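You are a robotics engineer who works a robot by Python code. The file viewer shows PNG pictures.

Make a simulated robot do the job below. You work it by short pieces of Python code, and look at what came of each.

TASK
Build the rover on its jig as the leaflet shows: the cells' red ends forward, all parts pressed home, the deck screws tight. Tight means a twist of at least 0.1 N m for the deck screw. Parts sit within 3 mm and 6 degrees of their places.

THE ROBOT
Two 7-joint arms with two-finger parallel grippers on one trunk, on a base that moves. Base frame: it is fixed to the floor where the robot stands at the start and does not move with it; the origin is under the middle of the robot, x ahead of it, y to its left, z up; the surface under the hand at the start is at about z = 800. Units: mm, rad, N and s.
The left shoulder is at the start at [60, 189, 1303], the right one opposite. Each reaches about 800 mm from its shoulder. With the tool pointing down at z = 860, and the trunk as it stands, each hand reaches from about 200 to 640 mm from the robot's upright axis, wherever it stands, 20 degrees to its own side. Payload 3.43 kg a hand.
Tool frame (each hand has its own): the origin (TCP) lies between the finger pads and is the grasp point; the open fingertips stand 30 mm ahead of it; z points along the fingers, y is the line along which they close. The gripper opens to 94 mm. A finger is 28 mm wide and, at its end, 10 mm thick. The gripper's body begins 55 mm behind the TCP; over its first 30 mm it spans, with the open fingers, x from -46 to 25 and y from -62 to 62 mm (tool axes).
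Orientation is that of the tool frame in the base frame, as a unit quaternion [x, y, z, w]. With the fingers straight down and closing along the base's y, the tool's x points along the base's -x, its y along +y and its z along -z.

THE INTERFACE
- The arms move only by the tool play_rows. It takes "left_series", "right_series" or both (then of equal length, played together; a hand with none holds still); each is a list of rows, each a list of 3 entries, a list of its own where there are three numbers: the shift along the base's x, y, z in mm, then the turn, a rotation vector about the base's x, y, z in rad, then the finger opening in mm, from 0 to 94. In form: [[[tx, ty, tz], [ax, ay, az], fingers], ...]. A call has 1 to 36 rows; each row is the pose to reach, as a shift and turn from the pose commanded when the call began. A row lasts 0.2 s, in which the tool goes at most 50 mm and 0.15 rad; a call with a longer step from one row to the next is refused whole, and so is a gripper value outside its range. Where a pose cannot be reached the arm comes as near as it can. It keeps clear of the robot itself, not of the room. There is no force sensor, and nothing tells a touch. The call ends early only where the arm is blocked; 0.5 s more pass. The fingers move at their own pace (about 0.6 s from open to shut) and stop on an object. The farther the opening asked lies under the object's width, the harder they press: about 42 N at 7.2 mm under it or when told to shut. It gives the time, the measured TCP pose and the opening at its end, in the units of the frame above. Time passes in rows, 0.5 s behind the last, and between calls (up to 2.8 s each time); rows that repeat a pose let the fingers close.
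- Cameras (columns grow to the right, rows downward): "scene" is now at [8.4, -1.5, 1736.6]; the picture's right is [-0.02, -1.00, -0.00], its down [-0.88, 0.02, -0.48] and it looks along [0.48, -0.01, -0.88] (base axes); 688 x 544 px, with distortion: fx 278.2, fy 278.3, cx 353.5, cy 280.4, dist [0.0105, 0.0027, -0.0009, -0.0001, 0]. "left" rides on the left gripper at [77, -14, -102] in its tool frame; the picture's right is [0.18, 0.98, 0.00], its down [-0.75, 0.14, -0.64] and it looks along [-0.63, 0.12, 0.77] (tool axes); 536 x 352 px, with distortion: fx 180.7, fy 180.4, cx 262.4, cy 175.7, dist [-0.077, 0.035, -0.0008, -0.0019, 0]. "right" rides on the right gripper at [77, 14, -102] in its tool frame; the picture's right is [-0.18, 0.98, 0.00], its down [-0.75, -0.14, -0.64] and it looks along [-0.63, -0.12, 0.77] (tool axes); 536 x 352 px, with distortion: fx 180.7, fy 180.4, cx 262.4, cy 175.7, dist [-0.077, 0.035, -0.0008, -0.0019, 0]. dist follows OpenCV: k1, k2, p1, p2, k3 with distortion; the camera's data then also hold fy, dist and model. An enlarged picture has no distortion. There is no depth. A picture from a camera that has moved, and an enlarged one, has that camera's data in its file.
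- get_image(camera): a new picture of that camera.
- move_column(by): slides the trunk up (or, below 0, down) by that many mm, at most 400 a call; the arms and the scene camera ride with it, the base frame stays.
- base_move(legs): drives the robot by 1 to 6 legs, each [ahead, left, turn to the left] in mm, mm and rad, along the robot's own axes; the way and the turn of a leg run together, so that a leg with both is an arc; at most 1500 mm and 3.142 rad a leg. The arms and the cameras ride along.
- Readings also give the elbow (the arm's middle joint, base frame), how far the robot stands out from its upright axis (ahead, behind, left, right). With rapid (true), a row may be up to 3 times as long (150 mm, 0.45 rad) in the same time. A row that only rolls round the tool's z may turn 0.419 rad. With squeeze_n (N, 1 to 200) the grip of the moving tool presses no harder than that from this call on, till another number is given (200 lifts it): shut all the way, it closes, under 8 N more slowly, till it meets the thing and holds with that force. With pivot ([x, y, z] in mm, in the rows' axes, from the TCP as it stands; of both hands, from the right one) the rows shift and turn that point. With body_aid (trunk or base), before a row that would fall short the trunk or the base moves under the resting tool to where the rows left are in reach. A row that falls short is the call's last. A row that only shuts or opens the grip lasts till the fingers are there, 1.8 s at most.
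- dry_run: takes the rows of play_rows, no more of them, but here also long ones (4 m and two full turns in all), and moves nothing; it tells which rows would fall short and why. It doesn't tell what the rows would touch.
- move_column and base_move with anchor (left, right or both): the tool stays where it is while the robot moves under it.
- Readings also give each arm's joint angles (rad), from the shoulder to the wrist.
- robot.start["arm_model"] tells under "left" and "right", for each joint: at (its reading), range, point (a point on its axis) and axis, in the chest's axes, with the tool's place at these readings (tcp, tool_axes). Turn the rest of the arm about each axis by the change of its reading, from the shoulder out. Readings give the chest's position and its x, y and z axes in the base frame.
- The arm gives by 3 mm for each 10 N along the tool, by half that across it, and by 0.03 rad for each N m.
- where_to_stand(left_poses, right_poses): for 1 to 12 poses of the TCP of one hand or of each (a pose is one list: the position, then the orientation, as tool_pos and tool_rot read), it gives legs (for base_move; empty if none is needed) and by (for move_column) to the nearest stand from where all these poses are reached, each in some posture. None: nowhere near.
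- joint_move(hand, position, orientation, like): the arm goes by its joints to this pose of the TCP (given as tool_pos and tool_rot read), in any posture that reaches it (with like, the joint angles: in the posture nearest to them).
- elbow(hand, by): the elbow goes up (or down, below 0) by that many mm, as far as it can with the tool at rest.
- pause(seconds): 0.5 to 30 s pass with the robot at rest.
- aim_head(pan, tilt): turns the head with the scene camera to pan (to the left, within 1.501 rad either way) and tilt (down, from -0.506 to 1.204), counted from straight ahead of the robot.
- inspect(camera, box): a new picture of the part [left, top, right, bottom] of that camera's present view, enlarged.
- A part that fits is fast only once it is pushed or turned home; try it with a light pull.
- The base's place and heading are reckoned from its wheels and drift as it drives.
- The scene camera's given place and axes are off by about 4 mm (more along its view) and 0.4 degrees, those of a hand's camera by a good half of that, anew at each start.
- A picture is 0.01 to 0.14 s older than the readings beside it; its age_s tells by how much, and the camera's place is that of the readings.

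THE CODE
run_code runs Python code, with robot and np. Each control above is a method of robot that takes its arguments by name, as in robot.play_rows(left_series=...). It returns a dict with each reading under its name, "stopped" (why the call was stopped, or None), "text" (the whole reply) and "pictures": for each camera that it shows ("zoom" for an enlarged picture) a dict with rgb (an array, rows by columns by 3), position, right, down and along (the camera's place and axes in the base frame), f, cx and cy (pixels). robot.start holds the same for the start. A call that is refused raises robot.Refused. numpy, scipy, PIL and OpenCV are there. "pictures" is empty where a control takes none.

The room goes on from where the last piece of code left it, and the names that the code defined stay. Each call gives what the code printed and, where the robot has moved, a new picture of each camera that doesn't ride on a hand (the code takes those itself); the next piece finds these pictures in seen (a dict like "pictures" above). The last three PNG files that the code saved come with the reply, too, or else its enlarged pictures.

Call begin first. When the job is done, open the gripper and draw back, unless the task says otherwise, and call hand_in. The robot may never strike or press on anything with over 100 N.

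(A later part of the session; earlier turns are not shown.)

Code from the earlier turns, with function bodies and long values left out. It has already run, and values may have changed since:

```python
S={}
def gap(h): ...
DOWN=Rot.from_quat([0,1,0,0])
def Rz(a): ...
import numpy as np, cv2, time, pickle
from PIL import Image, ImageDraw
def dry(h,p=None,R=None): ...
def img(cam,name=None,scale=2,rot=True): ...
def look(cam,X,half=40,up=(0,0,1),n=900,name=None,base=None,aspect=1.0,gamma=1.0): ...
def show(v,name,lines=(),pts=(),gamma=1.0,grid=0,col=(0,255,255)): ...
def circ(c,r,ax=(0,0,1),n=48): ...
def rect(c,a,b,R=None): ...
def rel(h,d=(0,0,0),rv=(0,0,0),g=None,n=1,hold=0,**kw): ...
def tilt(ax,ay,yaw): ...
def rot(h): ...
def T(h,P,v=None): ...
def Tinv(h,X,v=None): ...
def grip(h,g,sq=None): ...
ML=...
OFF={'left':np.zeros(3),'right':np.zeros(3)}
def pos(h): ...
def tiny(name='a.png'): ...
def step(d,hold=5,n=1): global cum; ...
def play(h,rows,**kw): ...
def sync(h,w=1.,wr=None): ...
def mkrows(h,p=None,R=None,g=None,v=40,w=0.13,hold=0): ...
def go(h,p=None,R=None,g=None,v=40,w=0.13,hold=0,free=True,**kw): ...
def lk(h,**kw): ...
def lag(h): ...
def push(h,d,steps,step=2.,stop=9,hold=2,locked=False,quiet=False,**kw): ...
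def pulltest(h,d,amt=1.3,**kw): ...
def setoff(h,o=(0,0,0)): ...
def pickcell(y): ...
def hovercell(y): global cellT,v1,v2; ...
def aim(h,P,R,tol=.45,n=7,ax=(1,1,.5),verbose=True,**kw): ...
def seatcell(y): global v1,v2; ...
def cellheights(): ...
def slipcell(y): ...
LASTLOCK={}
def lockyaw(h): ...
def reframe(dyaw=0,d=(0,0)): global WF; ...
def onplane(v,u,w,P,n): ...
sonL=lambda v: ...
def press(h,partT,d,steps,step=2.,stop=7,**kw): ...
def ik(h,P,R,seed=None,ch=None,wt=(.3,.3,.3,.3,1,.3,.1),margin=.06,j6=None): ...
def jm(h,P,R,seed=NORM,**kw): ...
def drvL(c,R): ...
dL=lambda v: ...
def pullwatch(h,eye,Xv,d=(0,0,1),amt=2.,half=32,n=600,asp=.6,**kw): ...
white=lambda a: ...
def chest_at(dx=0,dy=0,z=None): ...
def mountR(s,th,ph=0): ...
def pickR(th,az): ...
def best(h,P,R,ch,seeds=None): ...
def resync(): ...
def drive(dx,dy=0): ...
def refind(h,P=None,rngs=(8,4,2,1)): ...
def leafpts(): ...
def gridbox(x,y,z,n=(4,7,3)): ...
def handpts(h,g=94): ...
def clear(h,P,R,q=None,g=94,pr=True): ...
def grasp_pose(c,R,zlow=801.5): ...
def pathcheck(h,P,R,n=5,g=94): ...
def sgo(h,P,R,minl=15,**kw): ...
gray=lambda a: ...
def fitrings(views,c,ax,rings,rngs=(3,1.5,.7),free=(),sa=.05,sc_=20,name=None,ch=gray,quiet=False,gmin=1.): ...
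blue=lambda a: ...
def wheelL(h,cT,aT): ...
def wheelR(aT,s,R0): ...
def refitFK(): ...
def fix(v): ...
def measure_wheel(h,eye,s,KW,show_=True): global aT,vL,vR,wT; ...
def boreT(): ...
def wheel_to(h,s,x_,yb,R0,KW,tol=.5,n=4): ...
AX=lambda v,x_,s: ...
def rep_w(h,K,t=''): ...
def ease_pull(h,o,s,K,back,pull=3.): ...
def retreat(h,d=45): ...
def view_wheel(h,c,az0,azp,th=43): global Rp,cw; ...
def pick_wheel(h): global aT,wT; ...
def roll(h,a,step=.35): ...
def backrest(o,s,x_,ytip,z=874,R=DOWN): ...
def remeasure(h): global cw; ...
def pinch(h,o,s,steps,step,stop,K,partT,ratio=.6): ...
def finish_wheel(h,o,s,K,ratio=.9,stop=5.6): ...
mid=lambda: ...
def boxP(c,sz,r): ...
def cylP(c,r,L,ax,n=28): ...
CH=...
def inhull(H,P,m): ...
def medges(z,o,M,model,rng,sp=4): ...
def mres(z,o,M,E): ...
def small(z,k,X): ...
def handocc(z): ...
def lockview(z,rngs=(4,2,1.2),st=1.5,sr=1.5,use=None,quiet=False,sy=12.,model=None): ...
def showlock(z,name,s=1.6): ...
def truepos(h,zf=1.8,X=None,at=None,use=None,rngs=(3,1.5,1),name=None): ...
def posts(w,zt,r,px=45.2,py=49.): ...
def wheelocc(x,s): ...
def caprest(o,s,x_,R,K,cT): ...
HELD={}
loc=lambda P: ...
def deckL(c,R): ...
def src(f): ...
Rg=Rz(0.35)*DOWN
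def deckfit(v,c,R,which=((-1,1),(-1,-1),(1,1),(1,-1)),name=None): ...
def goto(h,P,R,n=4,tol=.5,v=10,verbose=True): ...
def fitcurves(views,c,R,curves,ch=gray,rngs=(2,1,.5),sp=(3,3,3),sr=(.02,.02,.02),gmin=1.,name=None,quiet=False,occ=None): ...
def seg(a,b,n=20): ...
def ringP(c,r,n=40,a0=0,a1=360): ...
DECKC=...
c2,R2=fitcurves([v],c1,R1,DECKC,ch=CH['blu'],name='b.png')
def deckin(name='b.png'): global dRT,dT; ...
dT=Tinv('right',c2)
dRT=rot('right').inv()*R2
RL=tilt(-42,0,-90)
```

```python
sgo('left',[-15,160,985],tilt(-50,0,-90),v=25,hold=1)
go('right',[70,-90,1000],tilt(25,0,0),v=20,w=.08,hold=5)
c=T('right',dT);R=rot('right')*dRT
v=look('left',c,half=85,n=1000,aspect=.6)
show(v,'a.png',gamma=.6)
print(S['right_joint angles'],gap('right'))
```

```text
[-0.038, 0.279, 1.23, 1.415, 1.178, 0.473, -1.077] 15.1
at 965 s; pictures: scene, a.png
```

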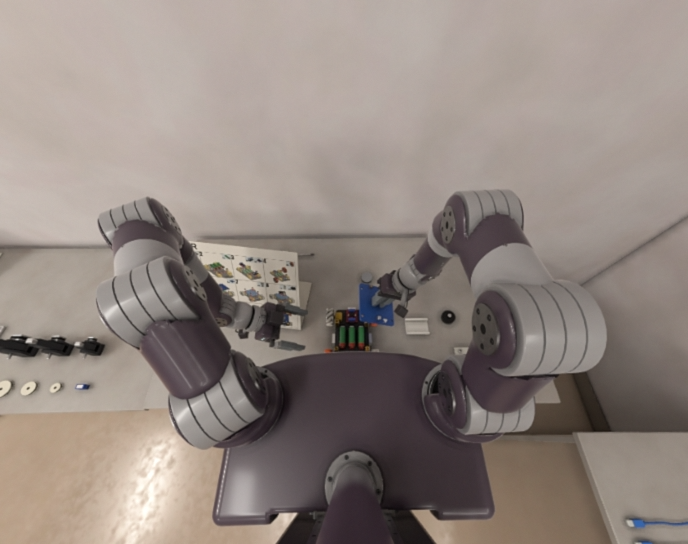

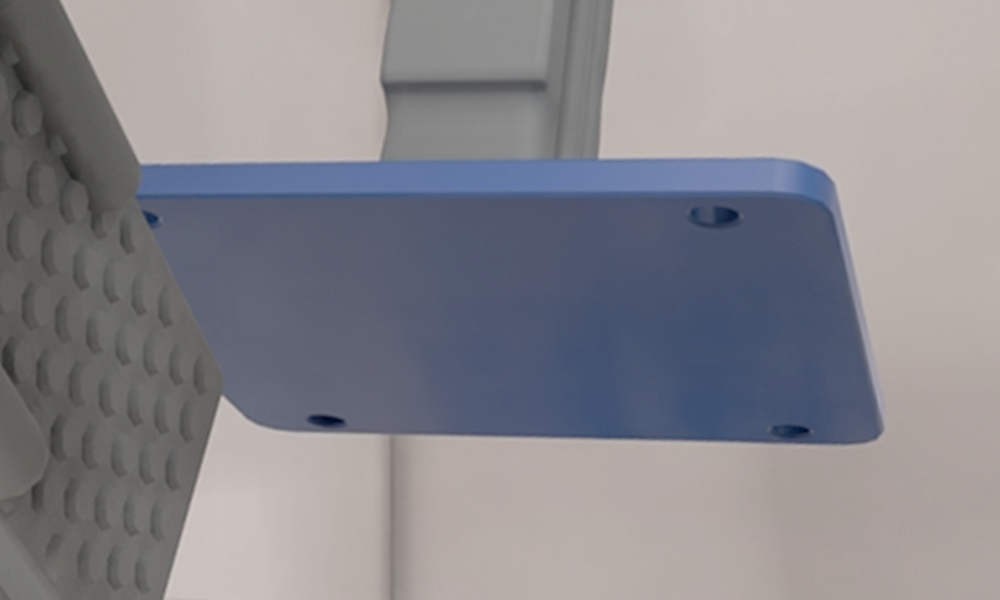

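```python
go('right',[70,-90,1000],DOWN,v=20,w=.08,hold=2)
print(S['right_joint angles'])
sgo('left',[-15,165,905],tilt(-42,0,-90),v=25,hold=1)
go('right',[10,-5,965],DOWN,v=25,hold=5)
print(S['right_joint angles'],lag('right').round(1))
deckin('b.png')
print(lk('right',rngs=(8,5,3,1.5,1),name='c.png'),OFF['right'],lockyaw('right'),LASTLOCK['right']['lockq'])
img('right','a.png')
```

```text
[-0.319, 0.93, 0.016, 2.192, 0.572, 0.0, -0.241]
[-0.665, 0.724, 0.532, 1.887, 0.674, -0.003, 0.003] [-0.4  0.7 -0.1]
fit [  3.38  -2.08 933.26] rot mrad [-11.    5.9   0.7] n 224 res 0.07
deck in tool [ 5.2   0.74 31.25] [-9.4  6.6  1.3]
[  8.717  -3.827 958.199] [ 0.161 -1.049 -6.318] [-0.133 -0.013  5.593] (47, 0.09)
at 970 s; pictures: scene, b.png, c.png, a.png
```

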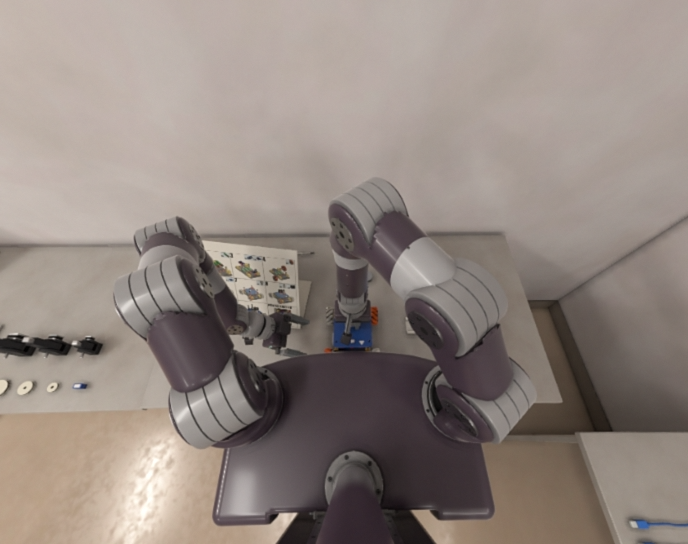

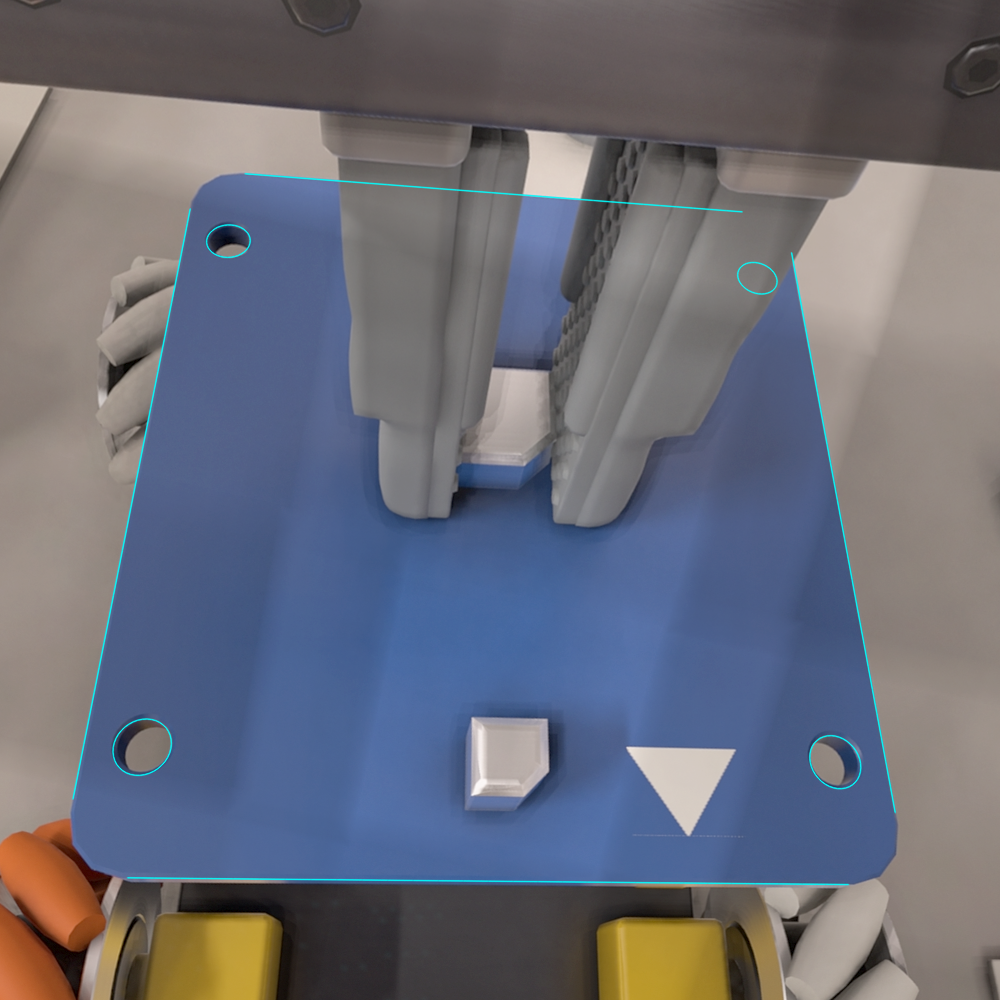

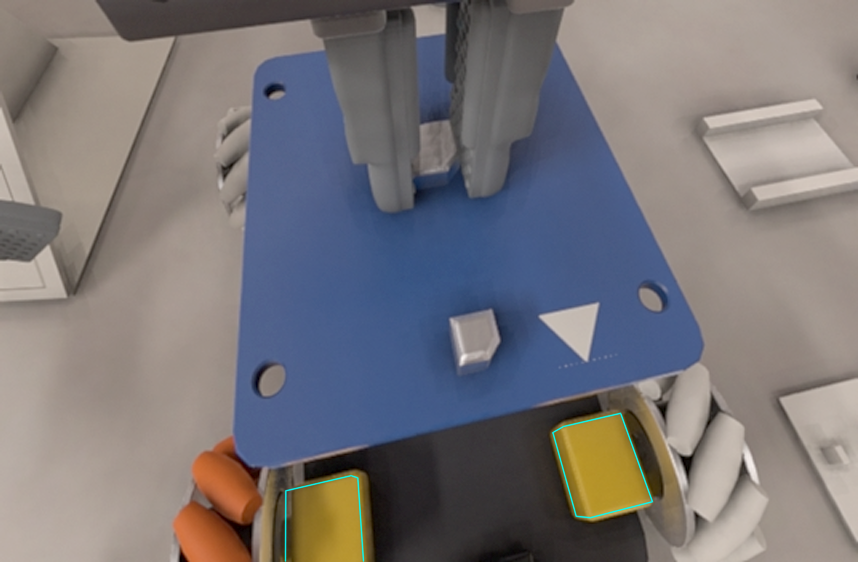

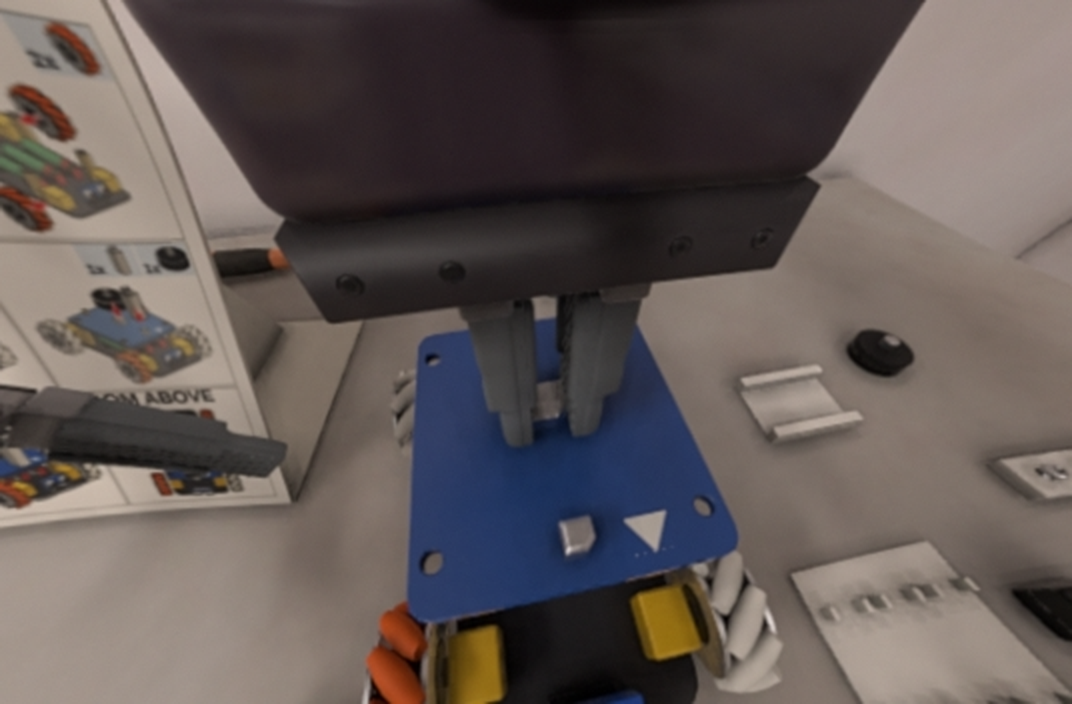

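```python
OFF['right']=np.zeros(3)
sync('right',1.)
goto('right',[5,-1,945],DOWN,n=2)
print(truepos('right',X=(-70,0,860),rngs=(5,3,1.5,1),name='c.png')-pos('right'),lockyaw('right'),LASTLOCK['right']['lockq'])
print(lk('left',rngs=(5,3,1.5,1)),OFF['left'],lockyaw('left'),LASTLOCK['left']['lockq'])
c=T('right',dT);R=rot('right')*dRT
vl=look('left',(0,0,890),half=85,n=1100,aspect=.6);fix(vl)
show(vl,'a.png',deckL(c,R)+[(l,(255,255,0)) for l in ML],gamma=.6)
print(c.round(2))
```

```text
goto right 1 err [ 0.05 -0.05 -0.16] [-2.2  0.1  0.3] q6 -0.003
[ 1.072 -1.317 -5.997] [-0.115 -0.096 -0.928] (38, 0.12)
[-17.73  165.502 902.058] [-1.441  0.601 -0.433] [ 0.044  0.058 -3.628] (49, 0.17)
[ -0.15  -0.38 913.58]
at 973 s; pictures: scene, c.png, a.png
```

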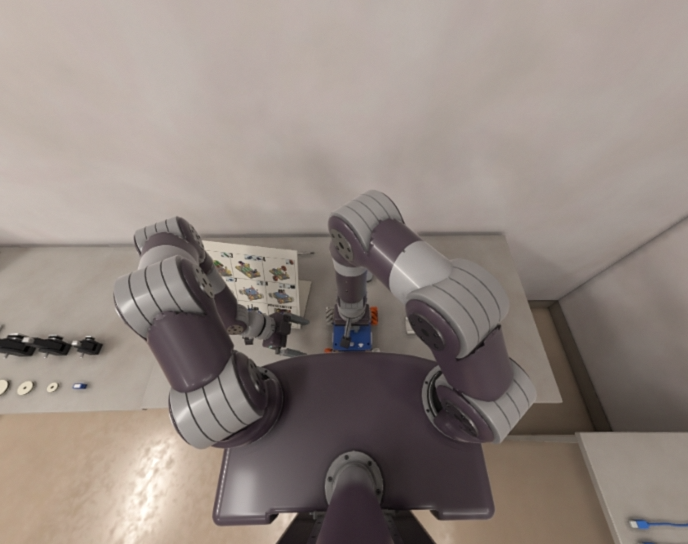

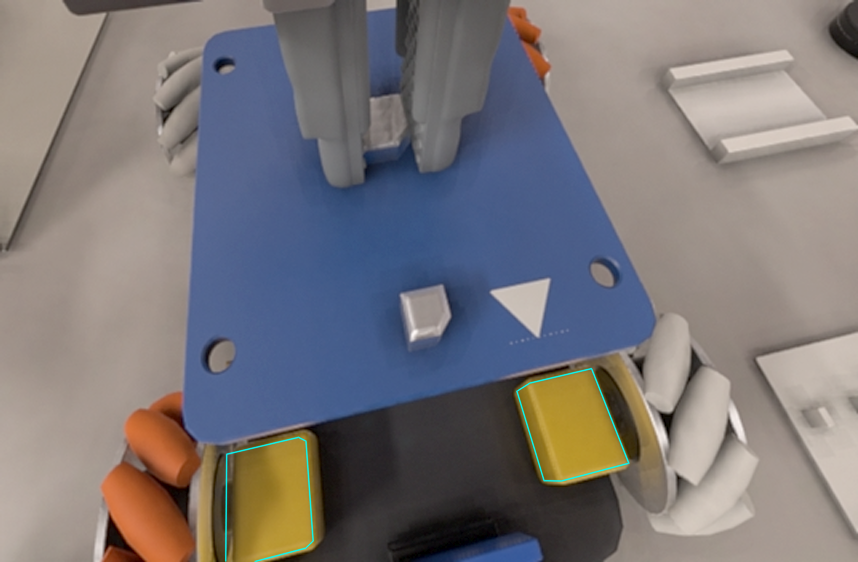

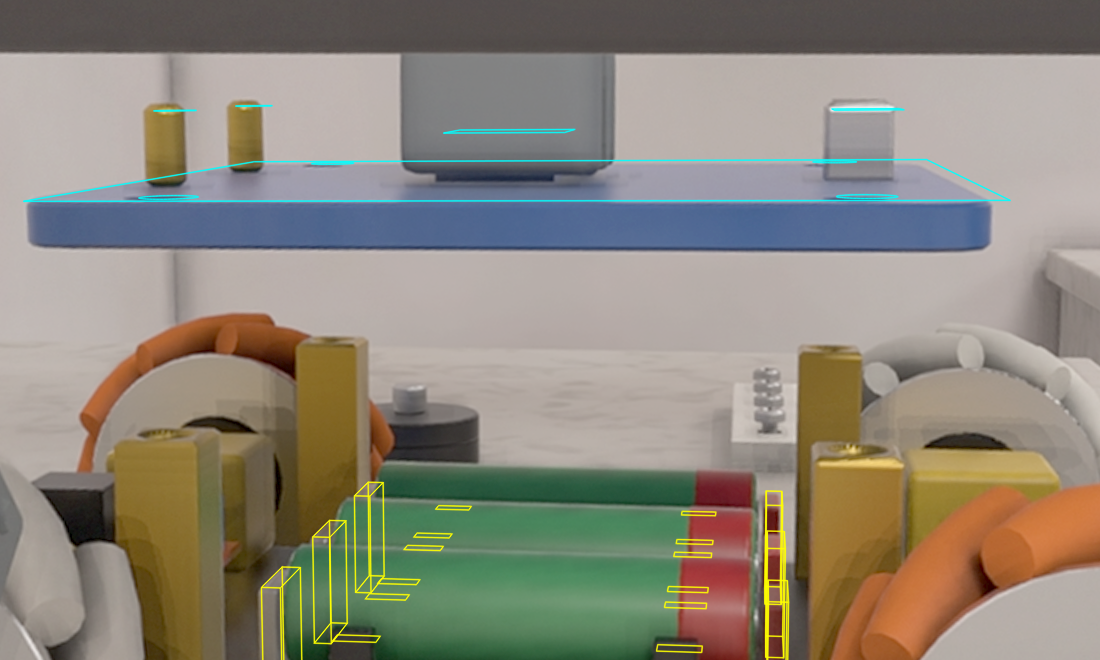

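```python
setoff('right',(1.1,0,0))
def deckgo(c,yaw=0,**kw):
    R=Rz(yaw)*DOWN
    goto('right',np.array(c,float)-R.apply(dT),R,**kw)
deckgo([0,0,890.5],v=8)
def deckviews():
    c=T('right',dT);R=rot('right')*dRT
    lk('left',rngs=(3,1.5,1));print('left lock',OFF['left'].round(2),lockyaw('left').round(1),LASTLOCK['left']['lockq'])
    vl=look('left',(0,30,885),half=70,n=1200,aspect=.4);fix(vl)
    PL=[rect([a*45.2,b*49.1,880.85],10.45,10.45) for a in(1,-1) for b in(1,-1)]
    show(vl,'a.png',deckL(c,R)+[(l,(255,255,0)) for l in PL],gamma=.6)
    out=[];vs=[]
    for a,b in((-1,1),(-1,-1),(1,1)):
        v=look('right',c+R.apply([a*45,b*48.9,-3]),half=9,up=(1,0,0),n=420);vs.append(v)
        out.append(show(v,None,[circ(c+R.apply([a*45,b*48.9,0]),3.8),(circ([a*45.2,b*49.1,880.85],3),(255,0,255))],gamma=.5))
    raw=[show(v,None,gamma=.5) for v in vs]
    Image.fromarray(np.vstack([np.hstack(out),np.hstack(raw)])).save('b.png');print(c.round(2))
    return vl,vs
vl,vs=deckviews()
```

```text
goto right 3 err [ 0.51 -0.41  0.04] [ 5.2  0.6 -0.7] q6 0.007
weak lock (16, 0.11)
left lock [-1.32  1.23 -0.6 ] [ 0.1 -0.   1.2] (16, 0.11)
[  0.49  -0.25 890.55]
at 978 s; pictures: scene, a.png, b.png
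```

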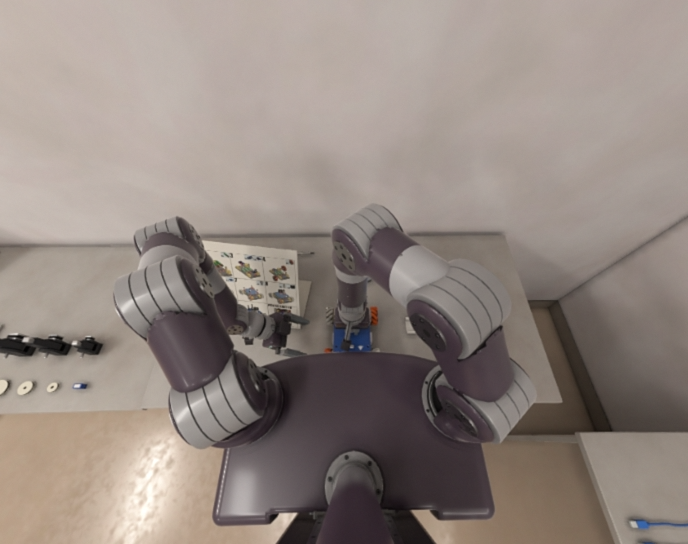

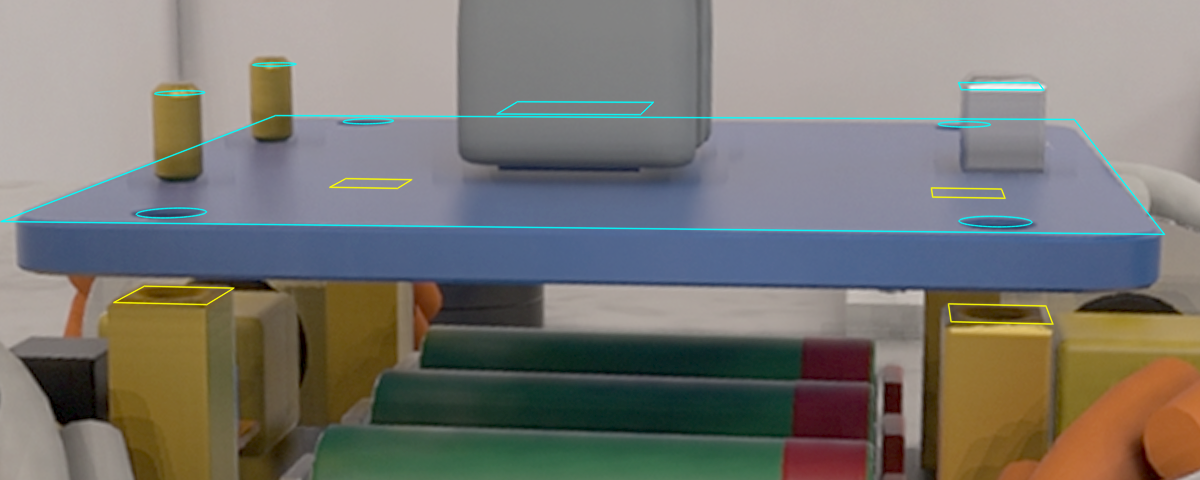

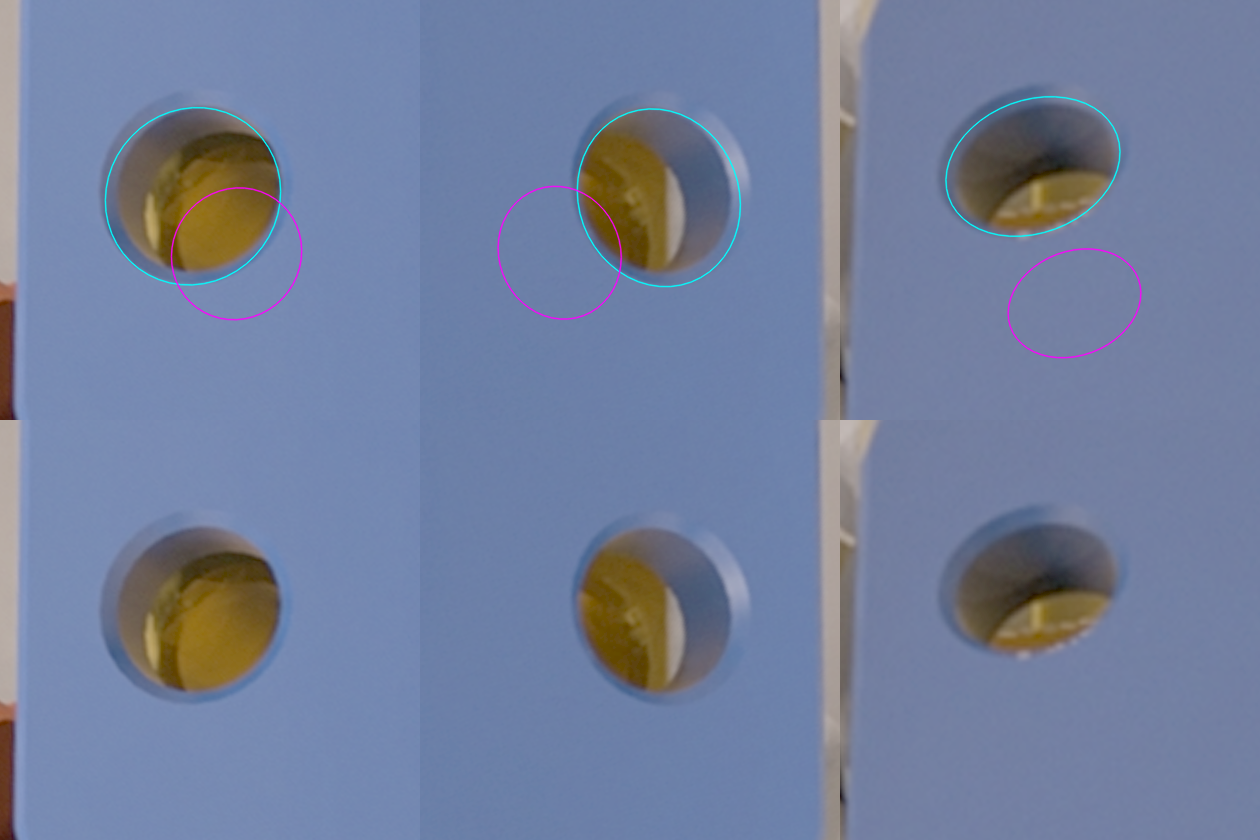

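```python
deckgo([0.3,0,887.6],v=4,n=2)
def deckviews():
    c=T('right',dT);R=rot('right')*dRT
    vl=look('left',(0,30,885),half=70,n=1300,aspect=.3)
    PL=[rect([a*45.2,b*49.1,880.85],10.45,10.45) for a in(1,-1) for b in(1,-1)]
    show(vl,'a.png',gamma=.6)
    out=[];vs=[]
    for a,b in((-1,1),(-1,-1),(1,1)):
        v=look('right',c+R.apply([a*45,b*48.9,-3]),half=7,up=(1,0,0),n=440);vs.append(v);p=np.array([a*45.2,b*49.1,880.85])
        out.append(show(v,None,[circ(c+R.apply([a*45,b*48.9,0]),4.1),circ(c+R.apply([a*45,b*48.9,-5]),3.4)]+[(l,(255,0,255)) for l in (circ(p,4.2),circ(p-[0,0,1.2],3),rect(p,10.45,10.45))],gamma=.5))
    raw=[show(v,None,gamma=.5) for v in vs]
    Image.fromarray(np.vstack([np.hstack(out),np.hstack(raw)])).save('b.png');print(c.round(2))
    return vl,vs
deckin(None)
vl,vs=deckviews()
```

```text
goto right 1 err [0.4  1.65 0.79] [-2.3  4.8  1.2] q6 0.002
fit [  0.53   1.56 888.46] rot mrad [-8.9  9.   3.5] n 224 res 0.10
deck in tool [ 5.22  0.73 31.21] [-6.6  4.2  2.2]
[  0.53   1.56 888.46]
at 980 s; pictures: scene, a.png, b.png
```

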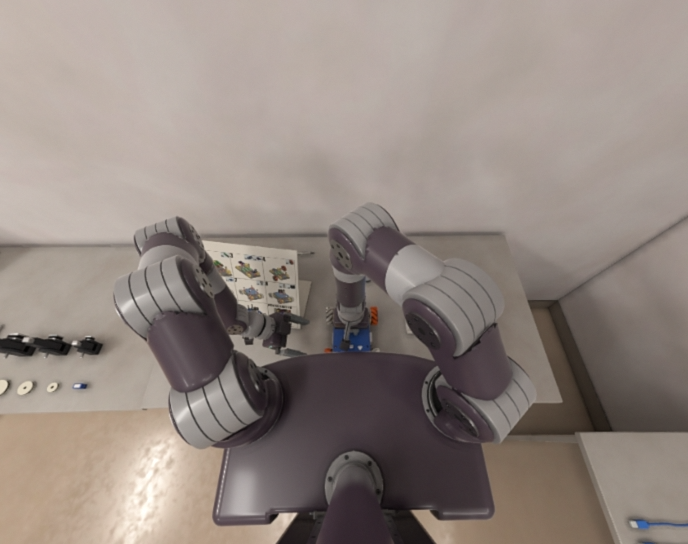

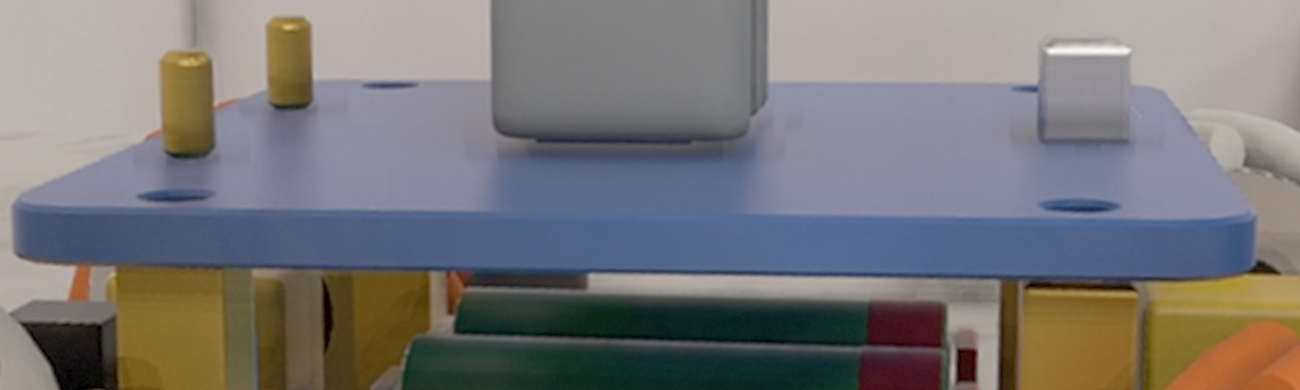

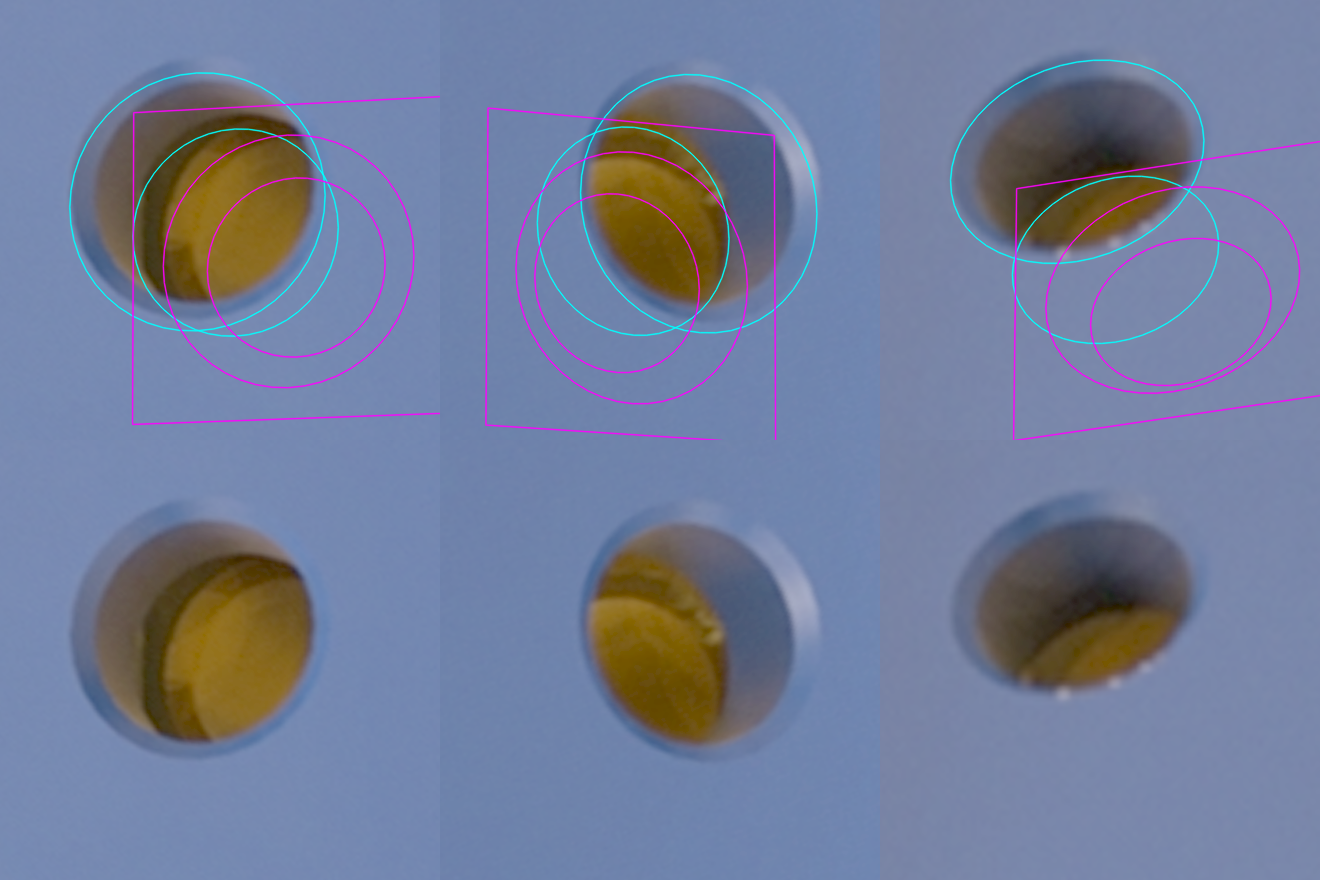

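```python
p0=pos('right');r0=rot('right')
rel('right',(-.4,-1.3,-.3),(0,0,-.007),n=2,hold=5)
print((pos('right')-p0).round(2),((rot('right')*r0.inv()).as_rotvec()*1e3).round(1))
def deckviews():
    c=T('right',dT);R=rot('right')*dRT
    vl=look('left',(0,30,885),half=70,n=1300,aspect=.3)
    show(vl,'a.png',gamma=.6)
    out=[];vs=[]
    for a,b in((-1,1),(-1,-1),(1,1)):
        h0=c+R.apply([a*45+.33,b*48.9,0])
        v=look('right',h0-[0,0,3],half=7,up=(1,0,0),n=440);vs.append(v);p=np.array([h0[0],h0[1],880.85])
        out.append(show(v,None,[circ(h0,4.1)]+[(l,(255,0,255)) for l in (circ(p,3.7),circ(p-[0,0,1.],2.7))],gamma=.5))
    raw=[show(v,None,gamma=.5) for v in vs]
    Image.fromarray(np.vstack([np.hstack(out),np.hstack(raw)])).save('b.png');print(c.round(2))
    return vl,vs
vl,vs=deckviews()
```

```text
[-0.99 -2.34 -0.55] [ 1.2 -1.5 -1. ]
[ -0.41  -0.74 887.91]
at 981 s; pictures: scene, a.png, b.png
```

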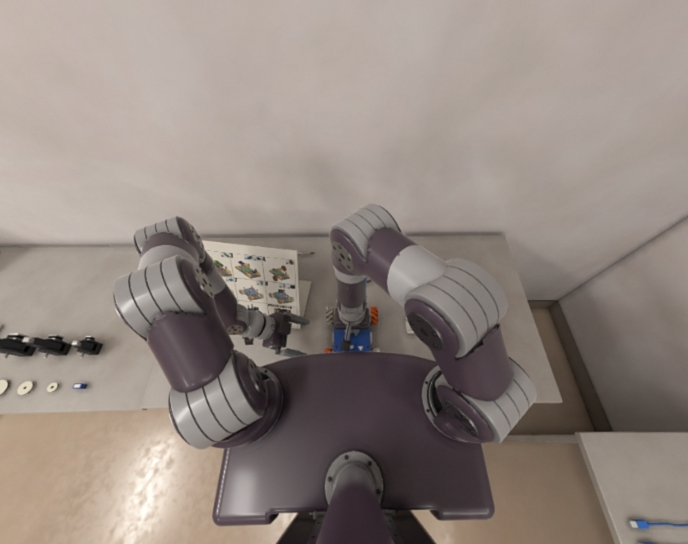

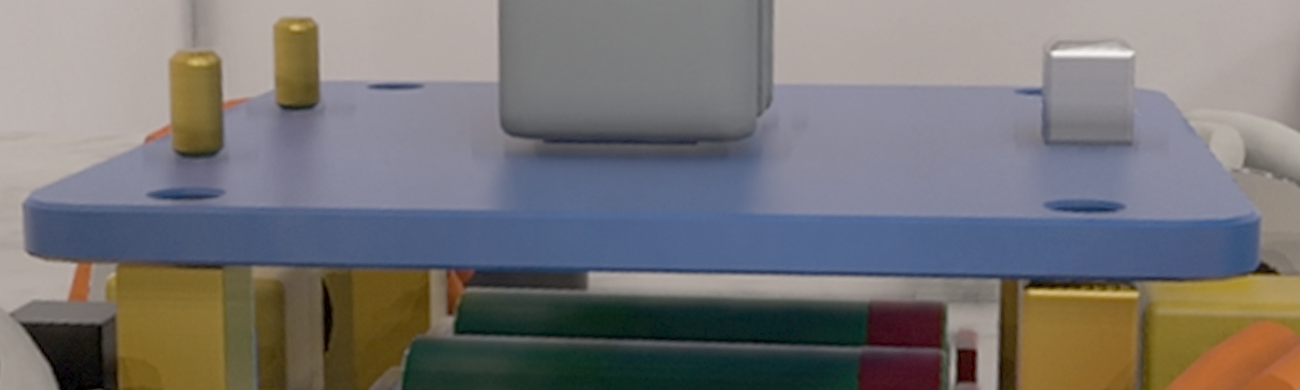

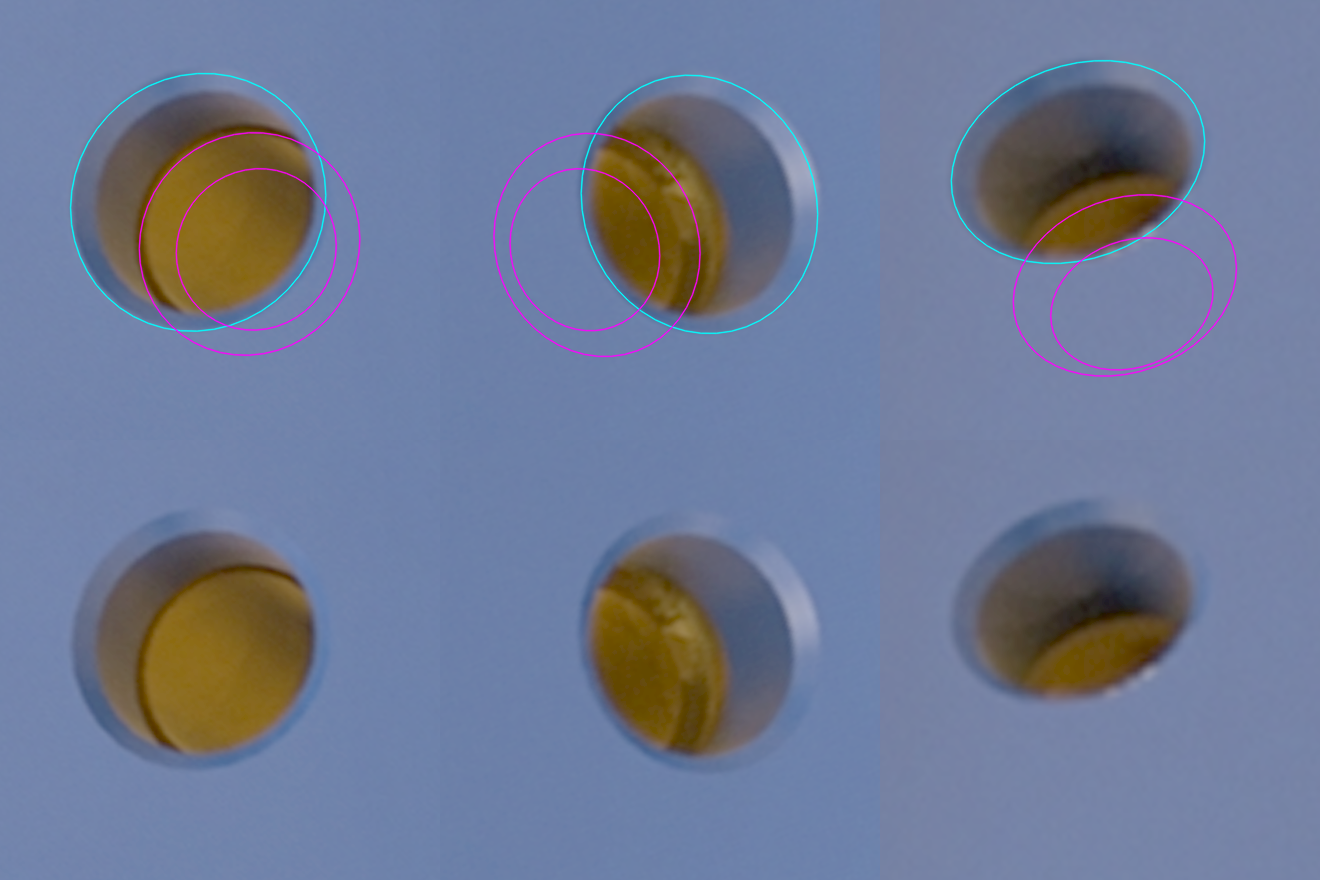

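```python
p0=pos('right');r0=rot('right')
rel('right',(.1,.1,-1.8),(0,0,-.003),n=2,hold=5)
print((pos('right')-p0).round(2),((rot('right')*r0.inv()).as_rotvec()*1e3).round(1),lag('right').round(2))
vl,vs=deckviews()
```

```text
[ 0.01  0.83 -0.3 ] [ 0.3 -5.1 -2. ] [-0.59  0.1   1.45]
[ -0.25   0.11 887.58]
at 983 s; pictures: scene, a.png, b.png
```

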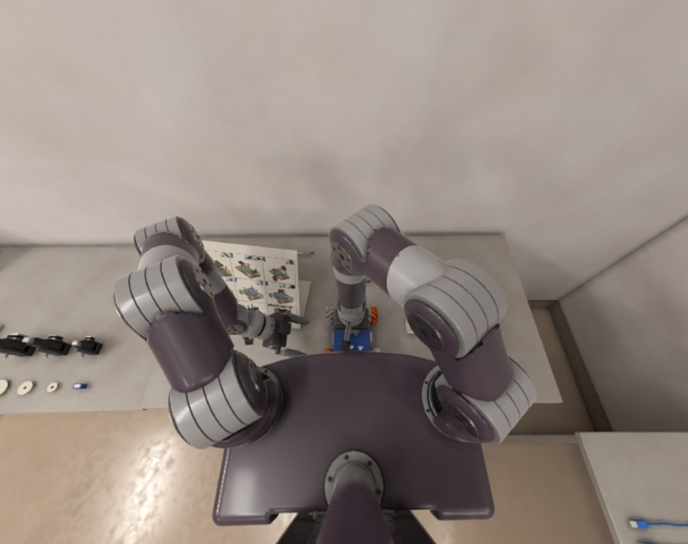

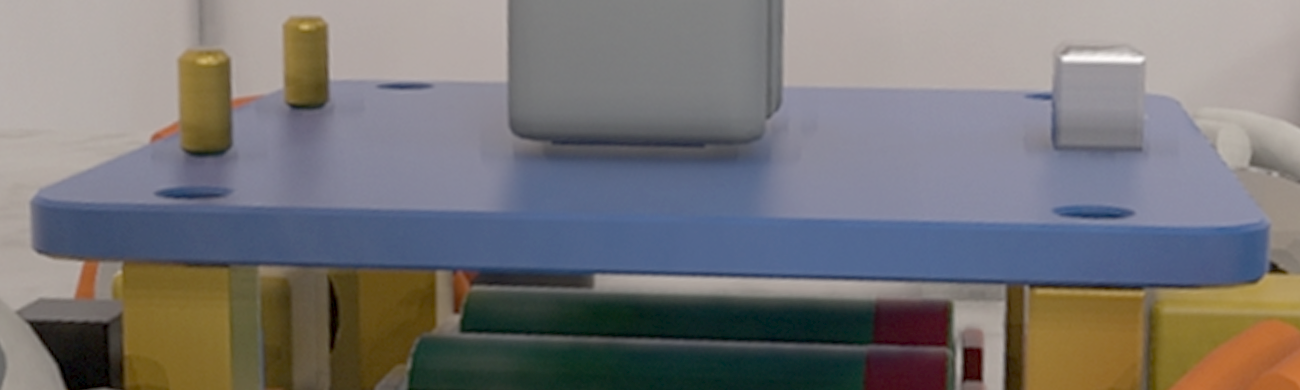

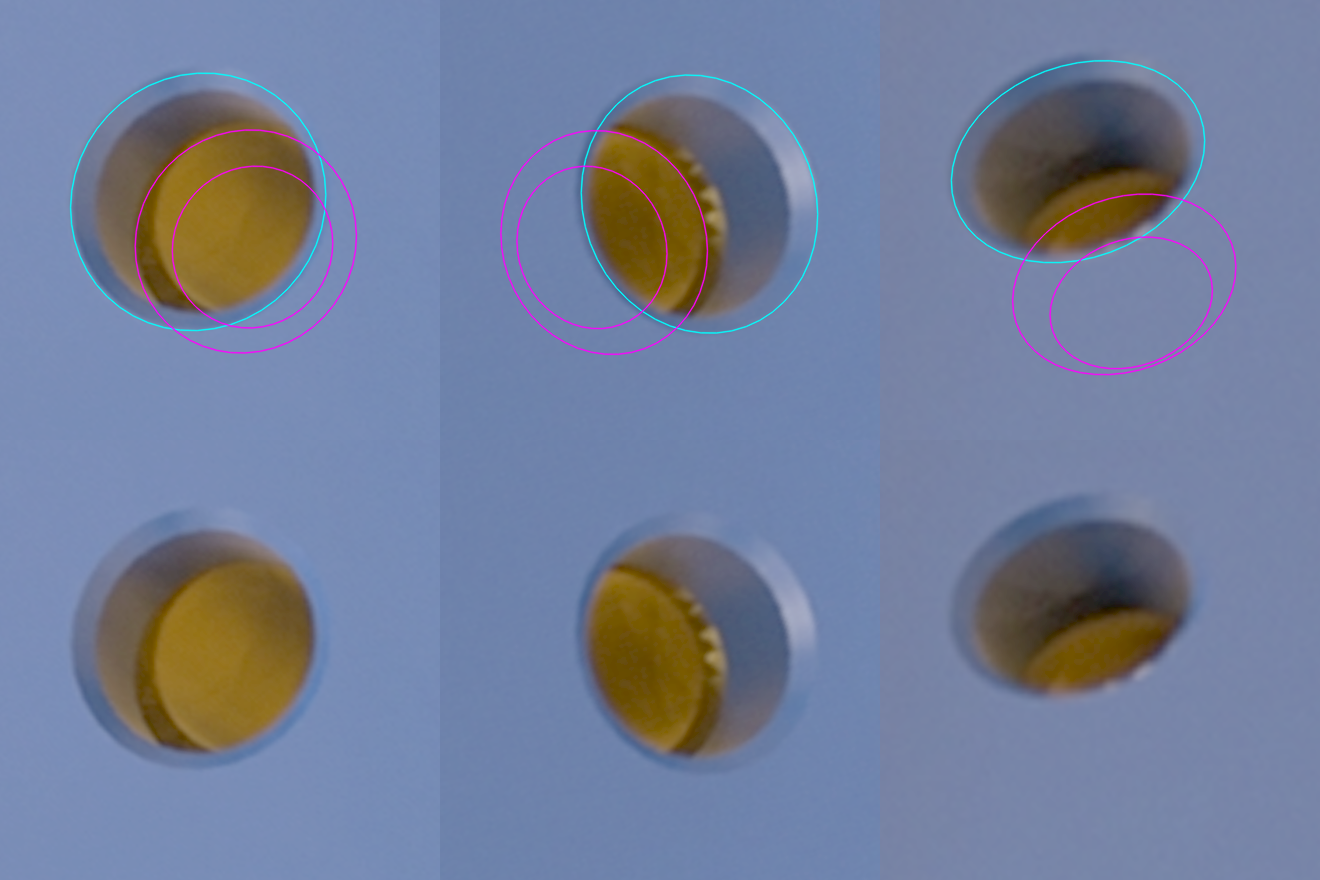

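```python
rel('right',(0.3,-.2,.6),hold=2)
grip('right',30)
HELD.pop('right',None)
vl,vs=deckviews()
rel('right',(0,0,30),n=4,hold=2)
```

```text
grip right 30 -> 30.1
[  0.22  -0.12 886.64]
at 986 s; pictures: scene, a.png, b.png
```

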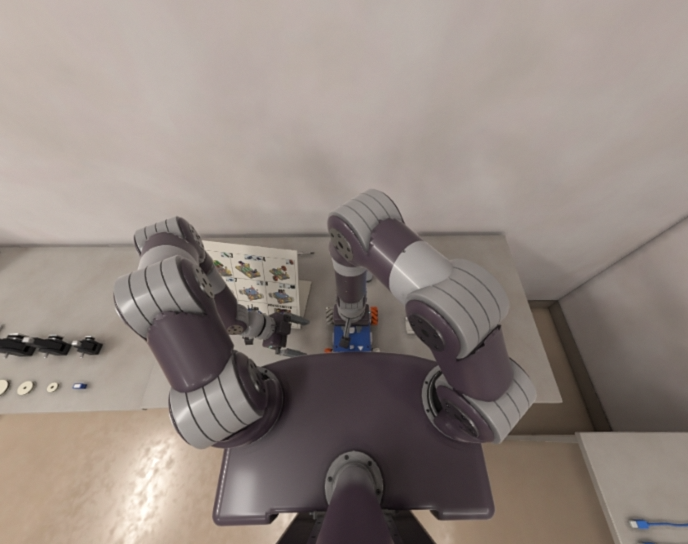

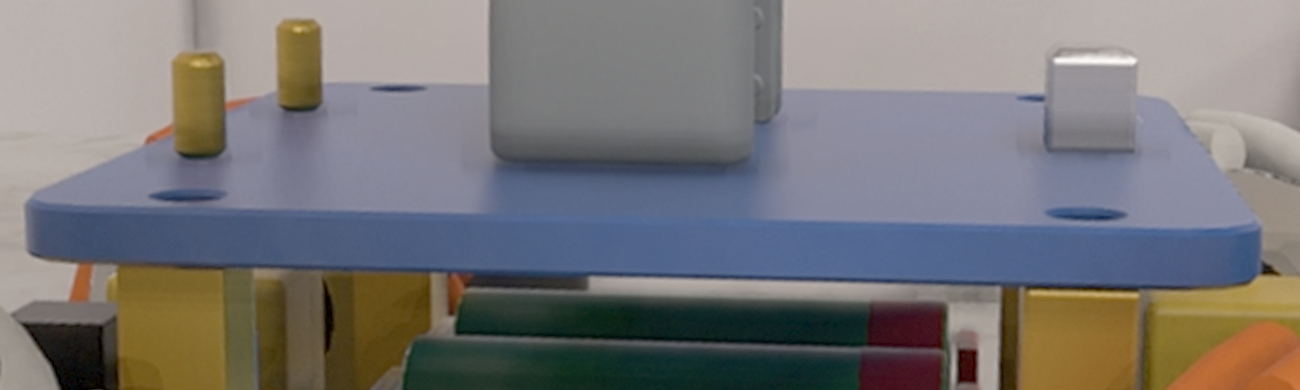

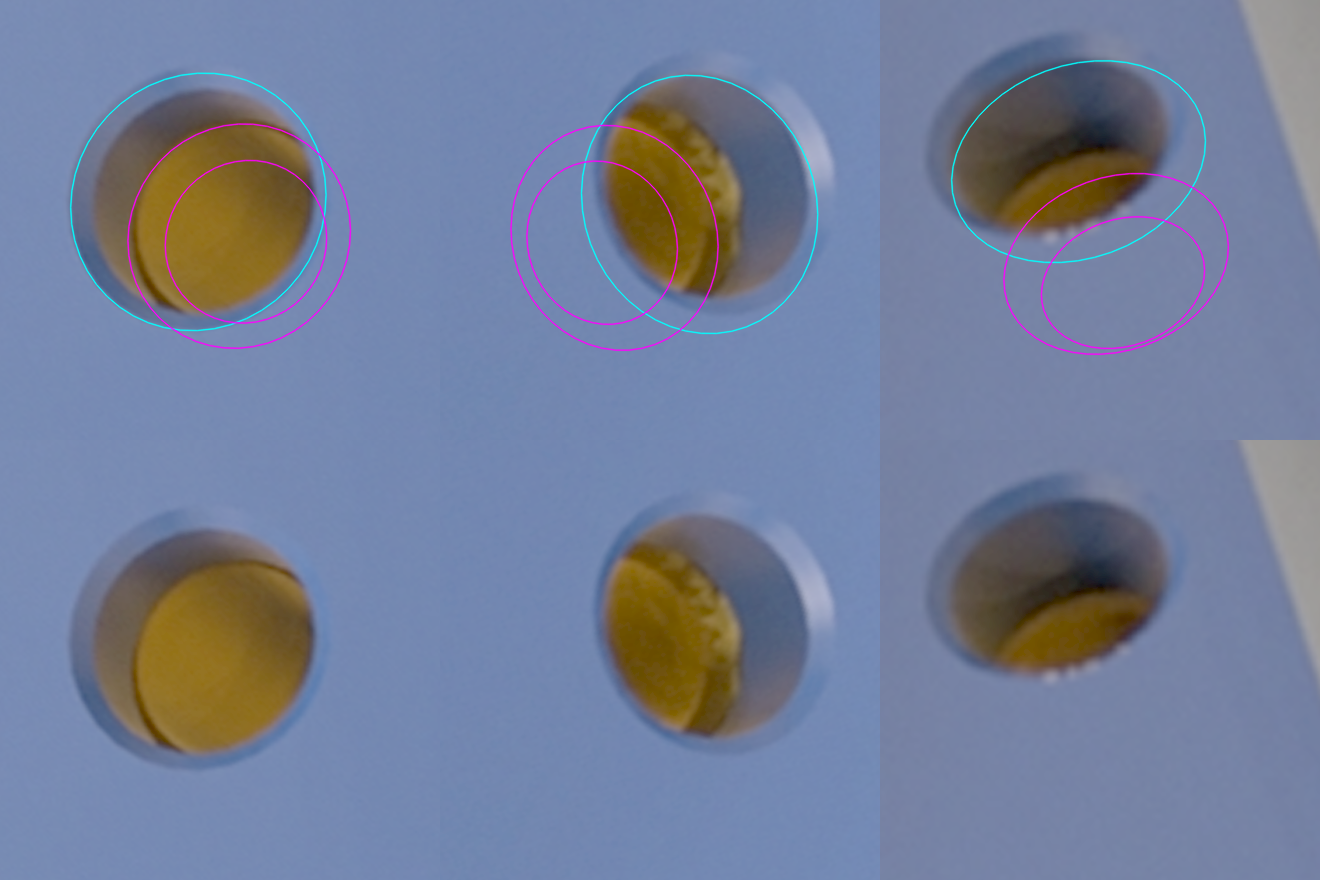

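```python
HOLES=[np.array([a*45.1,b*49.,887.]) for a,b in((-1,1),(-1,-1),(1,-1),(1,1))]
def overhole(X,z=942,half=7,n=330):
    go('right',[X[0]+77,X[1]-14,z],DOWN,v=30,hold=5)
    v=look('right',X,half=half,up=(1,0,0),n=n);print(S['right_joint angles'],(v['position']-X).round(1));return v
vv=[overhole(X) for X in HOLES]
Image.fromarray(np.hstack([show(v,None,gamma=.5) for v in vv])).save('a.png')
```

```text
[-0.709, 0.785, 0.588, 1.641, -0.01, 0.131, 0.73] [ -0.4   2.  157. ]
[-0.449, 0.628, 0.738, 1.785, -0.112, -0.009, 0.571] [ -0.5   1.7 159.1]
[-0.347, 0.745, 0.586, 1.576, -0.002, 0.23, 0.36] [ -5.4   2.5 157.9]
[-0.559, 0.859, 0.497, 1.41, -0.003, 0.372, 0.571] [ -0.4  -0.4 156.9]
at 994 s; pictures: scene, a.png
```

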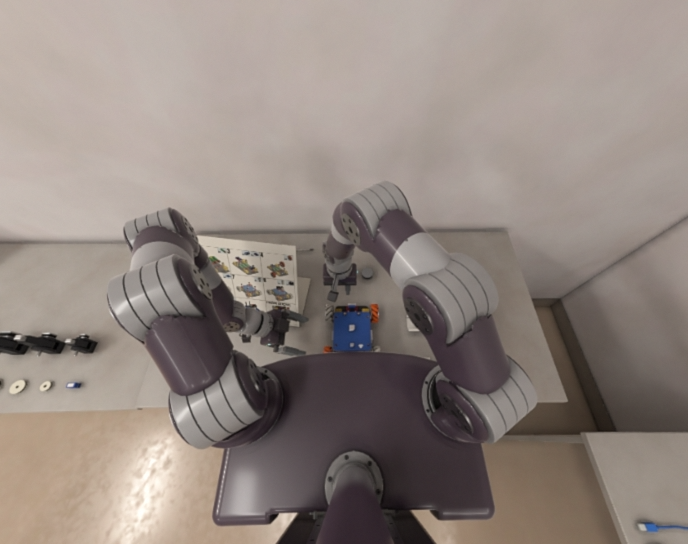

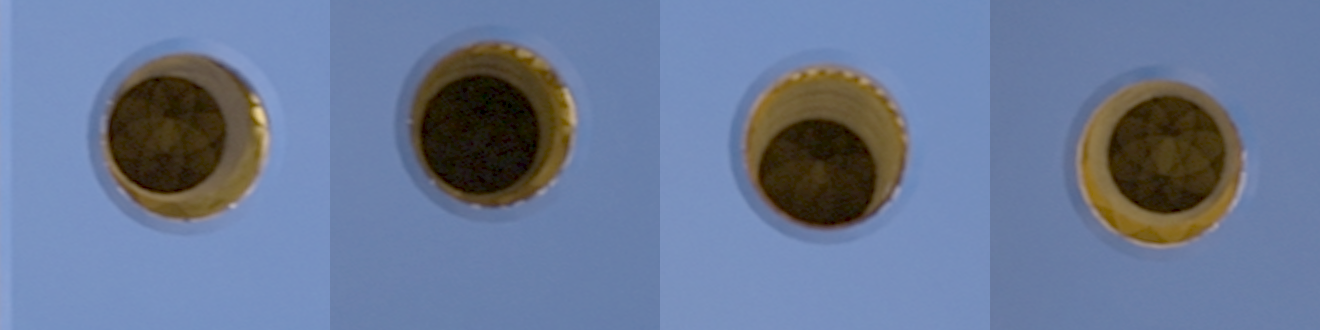

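```python
go('right',[40,-150,960],DOWN,v=40)
go('right',[-10,-430,900],DOWN,v=40,hold=5)
print(S['right_joint angles'])
img('right','a.png')
v=look('right',(-25,-440,820),half=75,up=(1,0,0),n=1200,aspect=.5);show(v,'b.png',gamma=.8)
v=look('scene',(130,330,930),half=200,up=(0,0,1),n=1100,aspect=.8);show(v,'c.png',gamma=.8)
```

```text
[0.85, 0.927, 0.529, 1.698, -0.176, -0.014, -0.665]
at 999 s; pictures: scene, a.png, b.png, c.png
```

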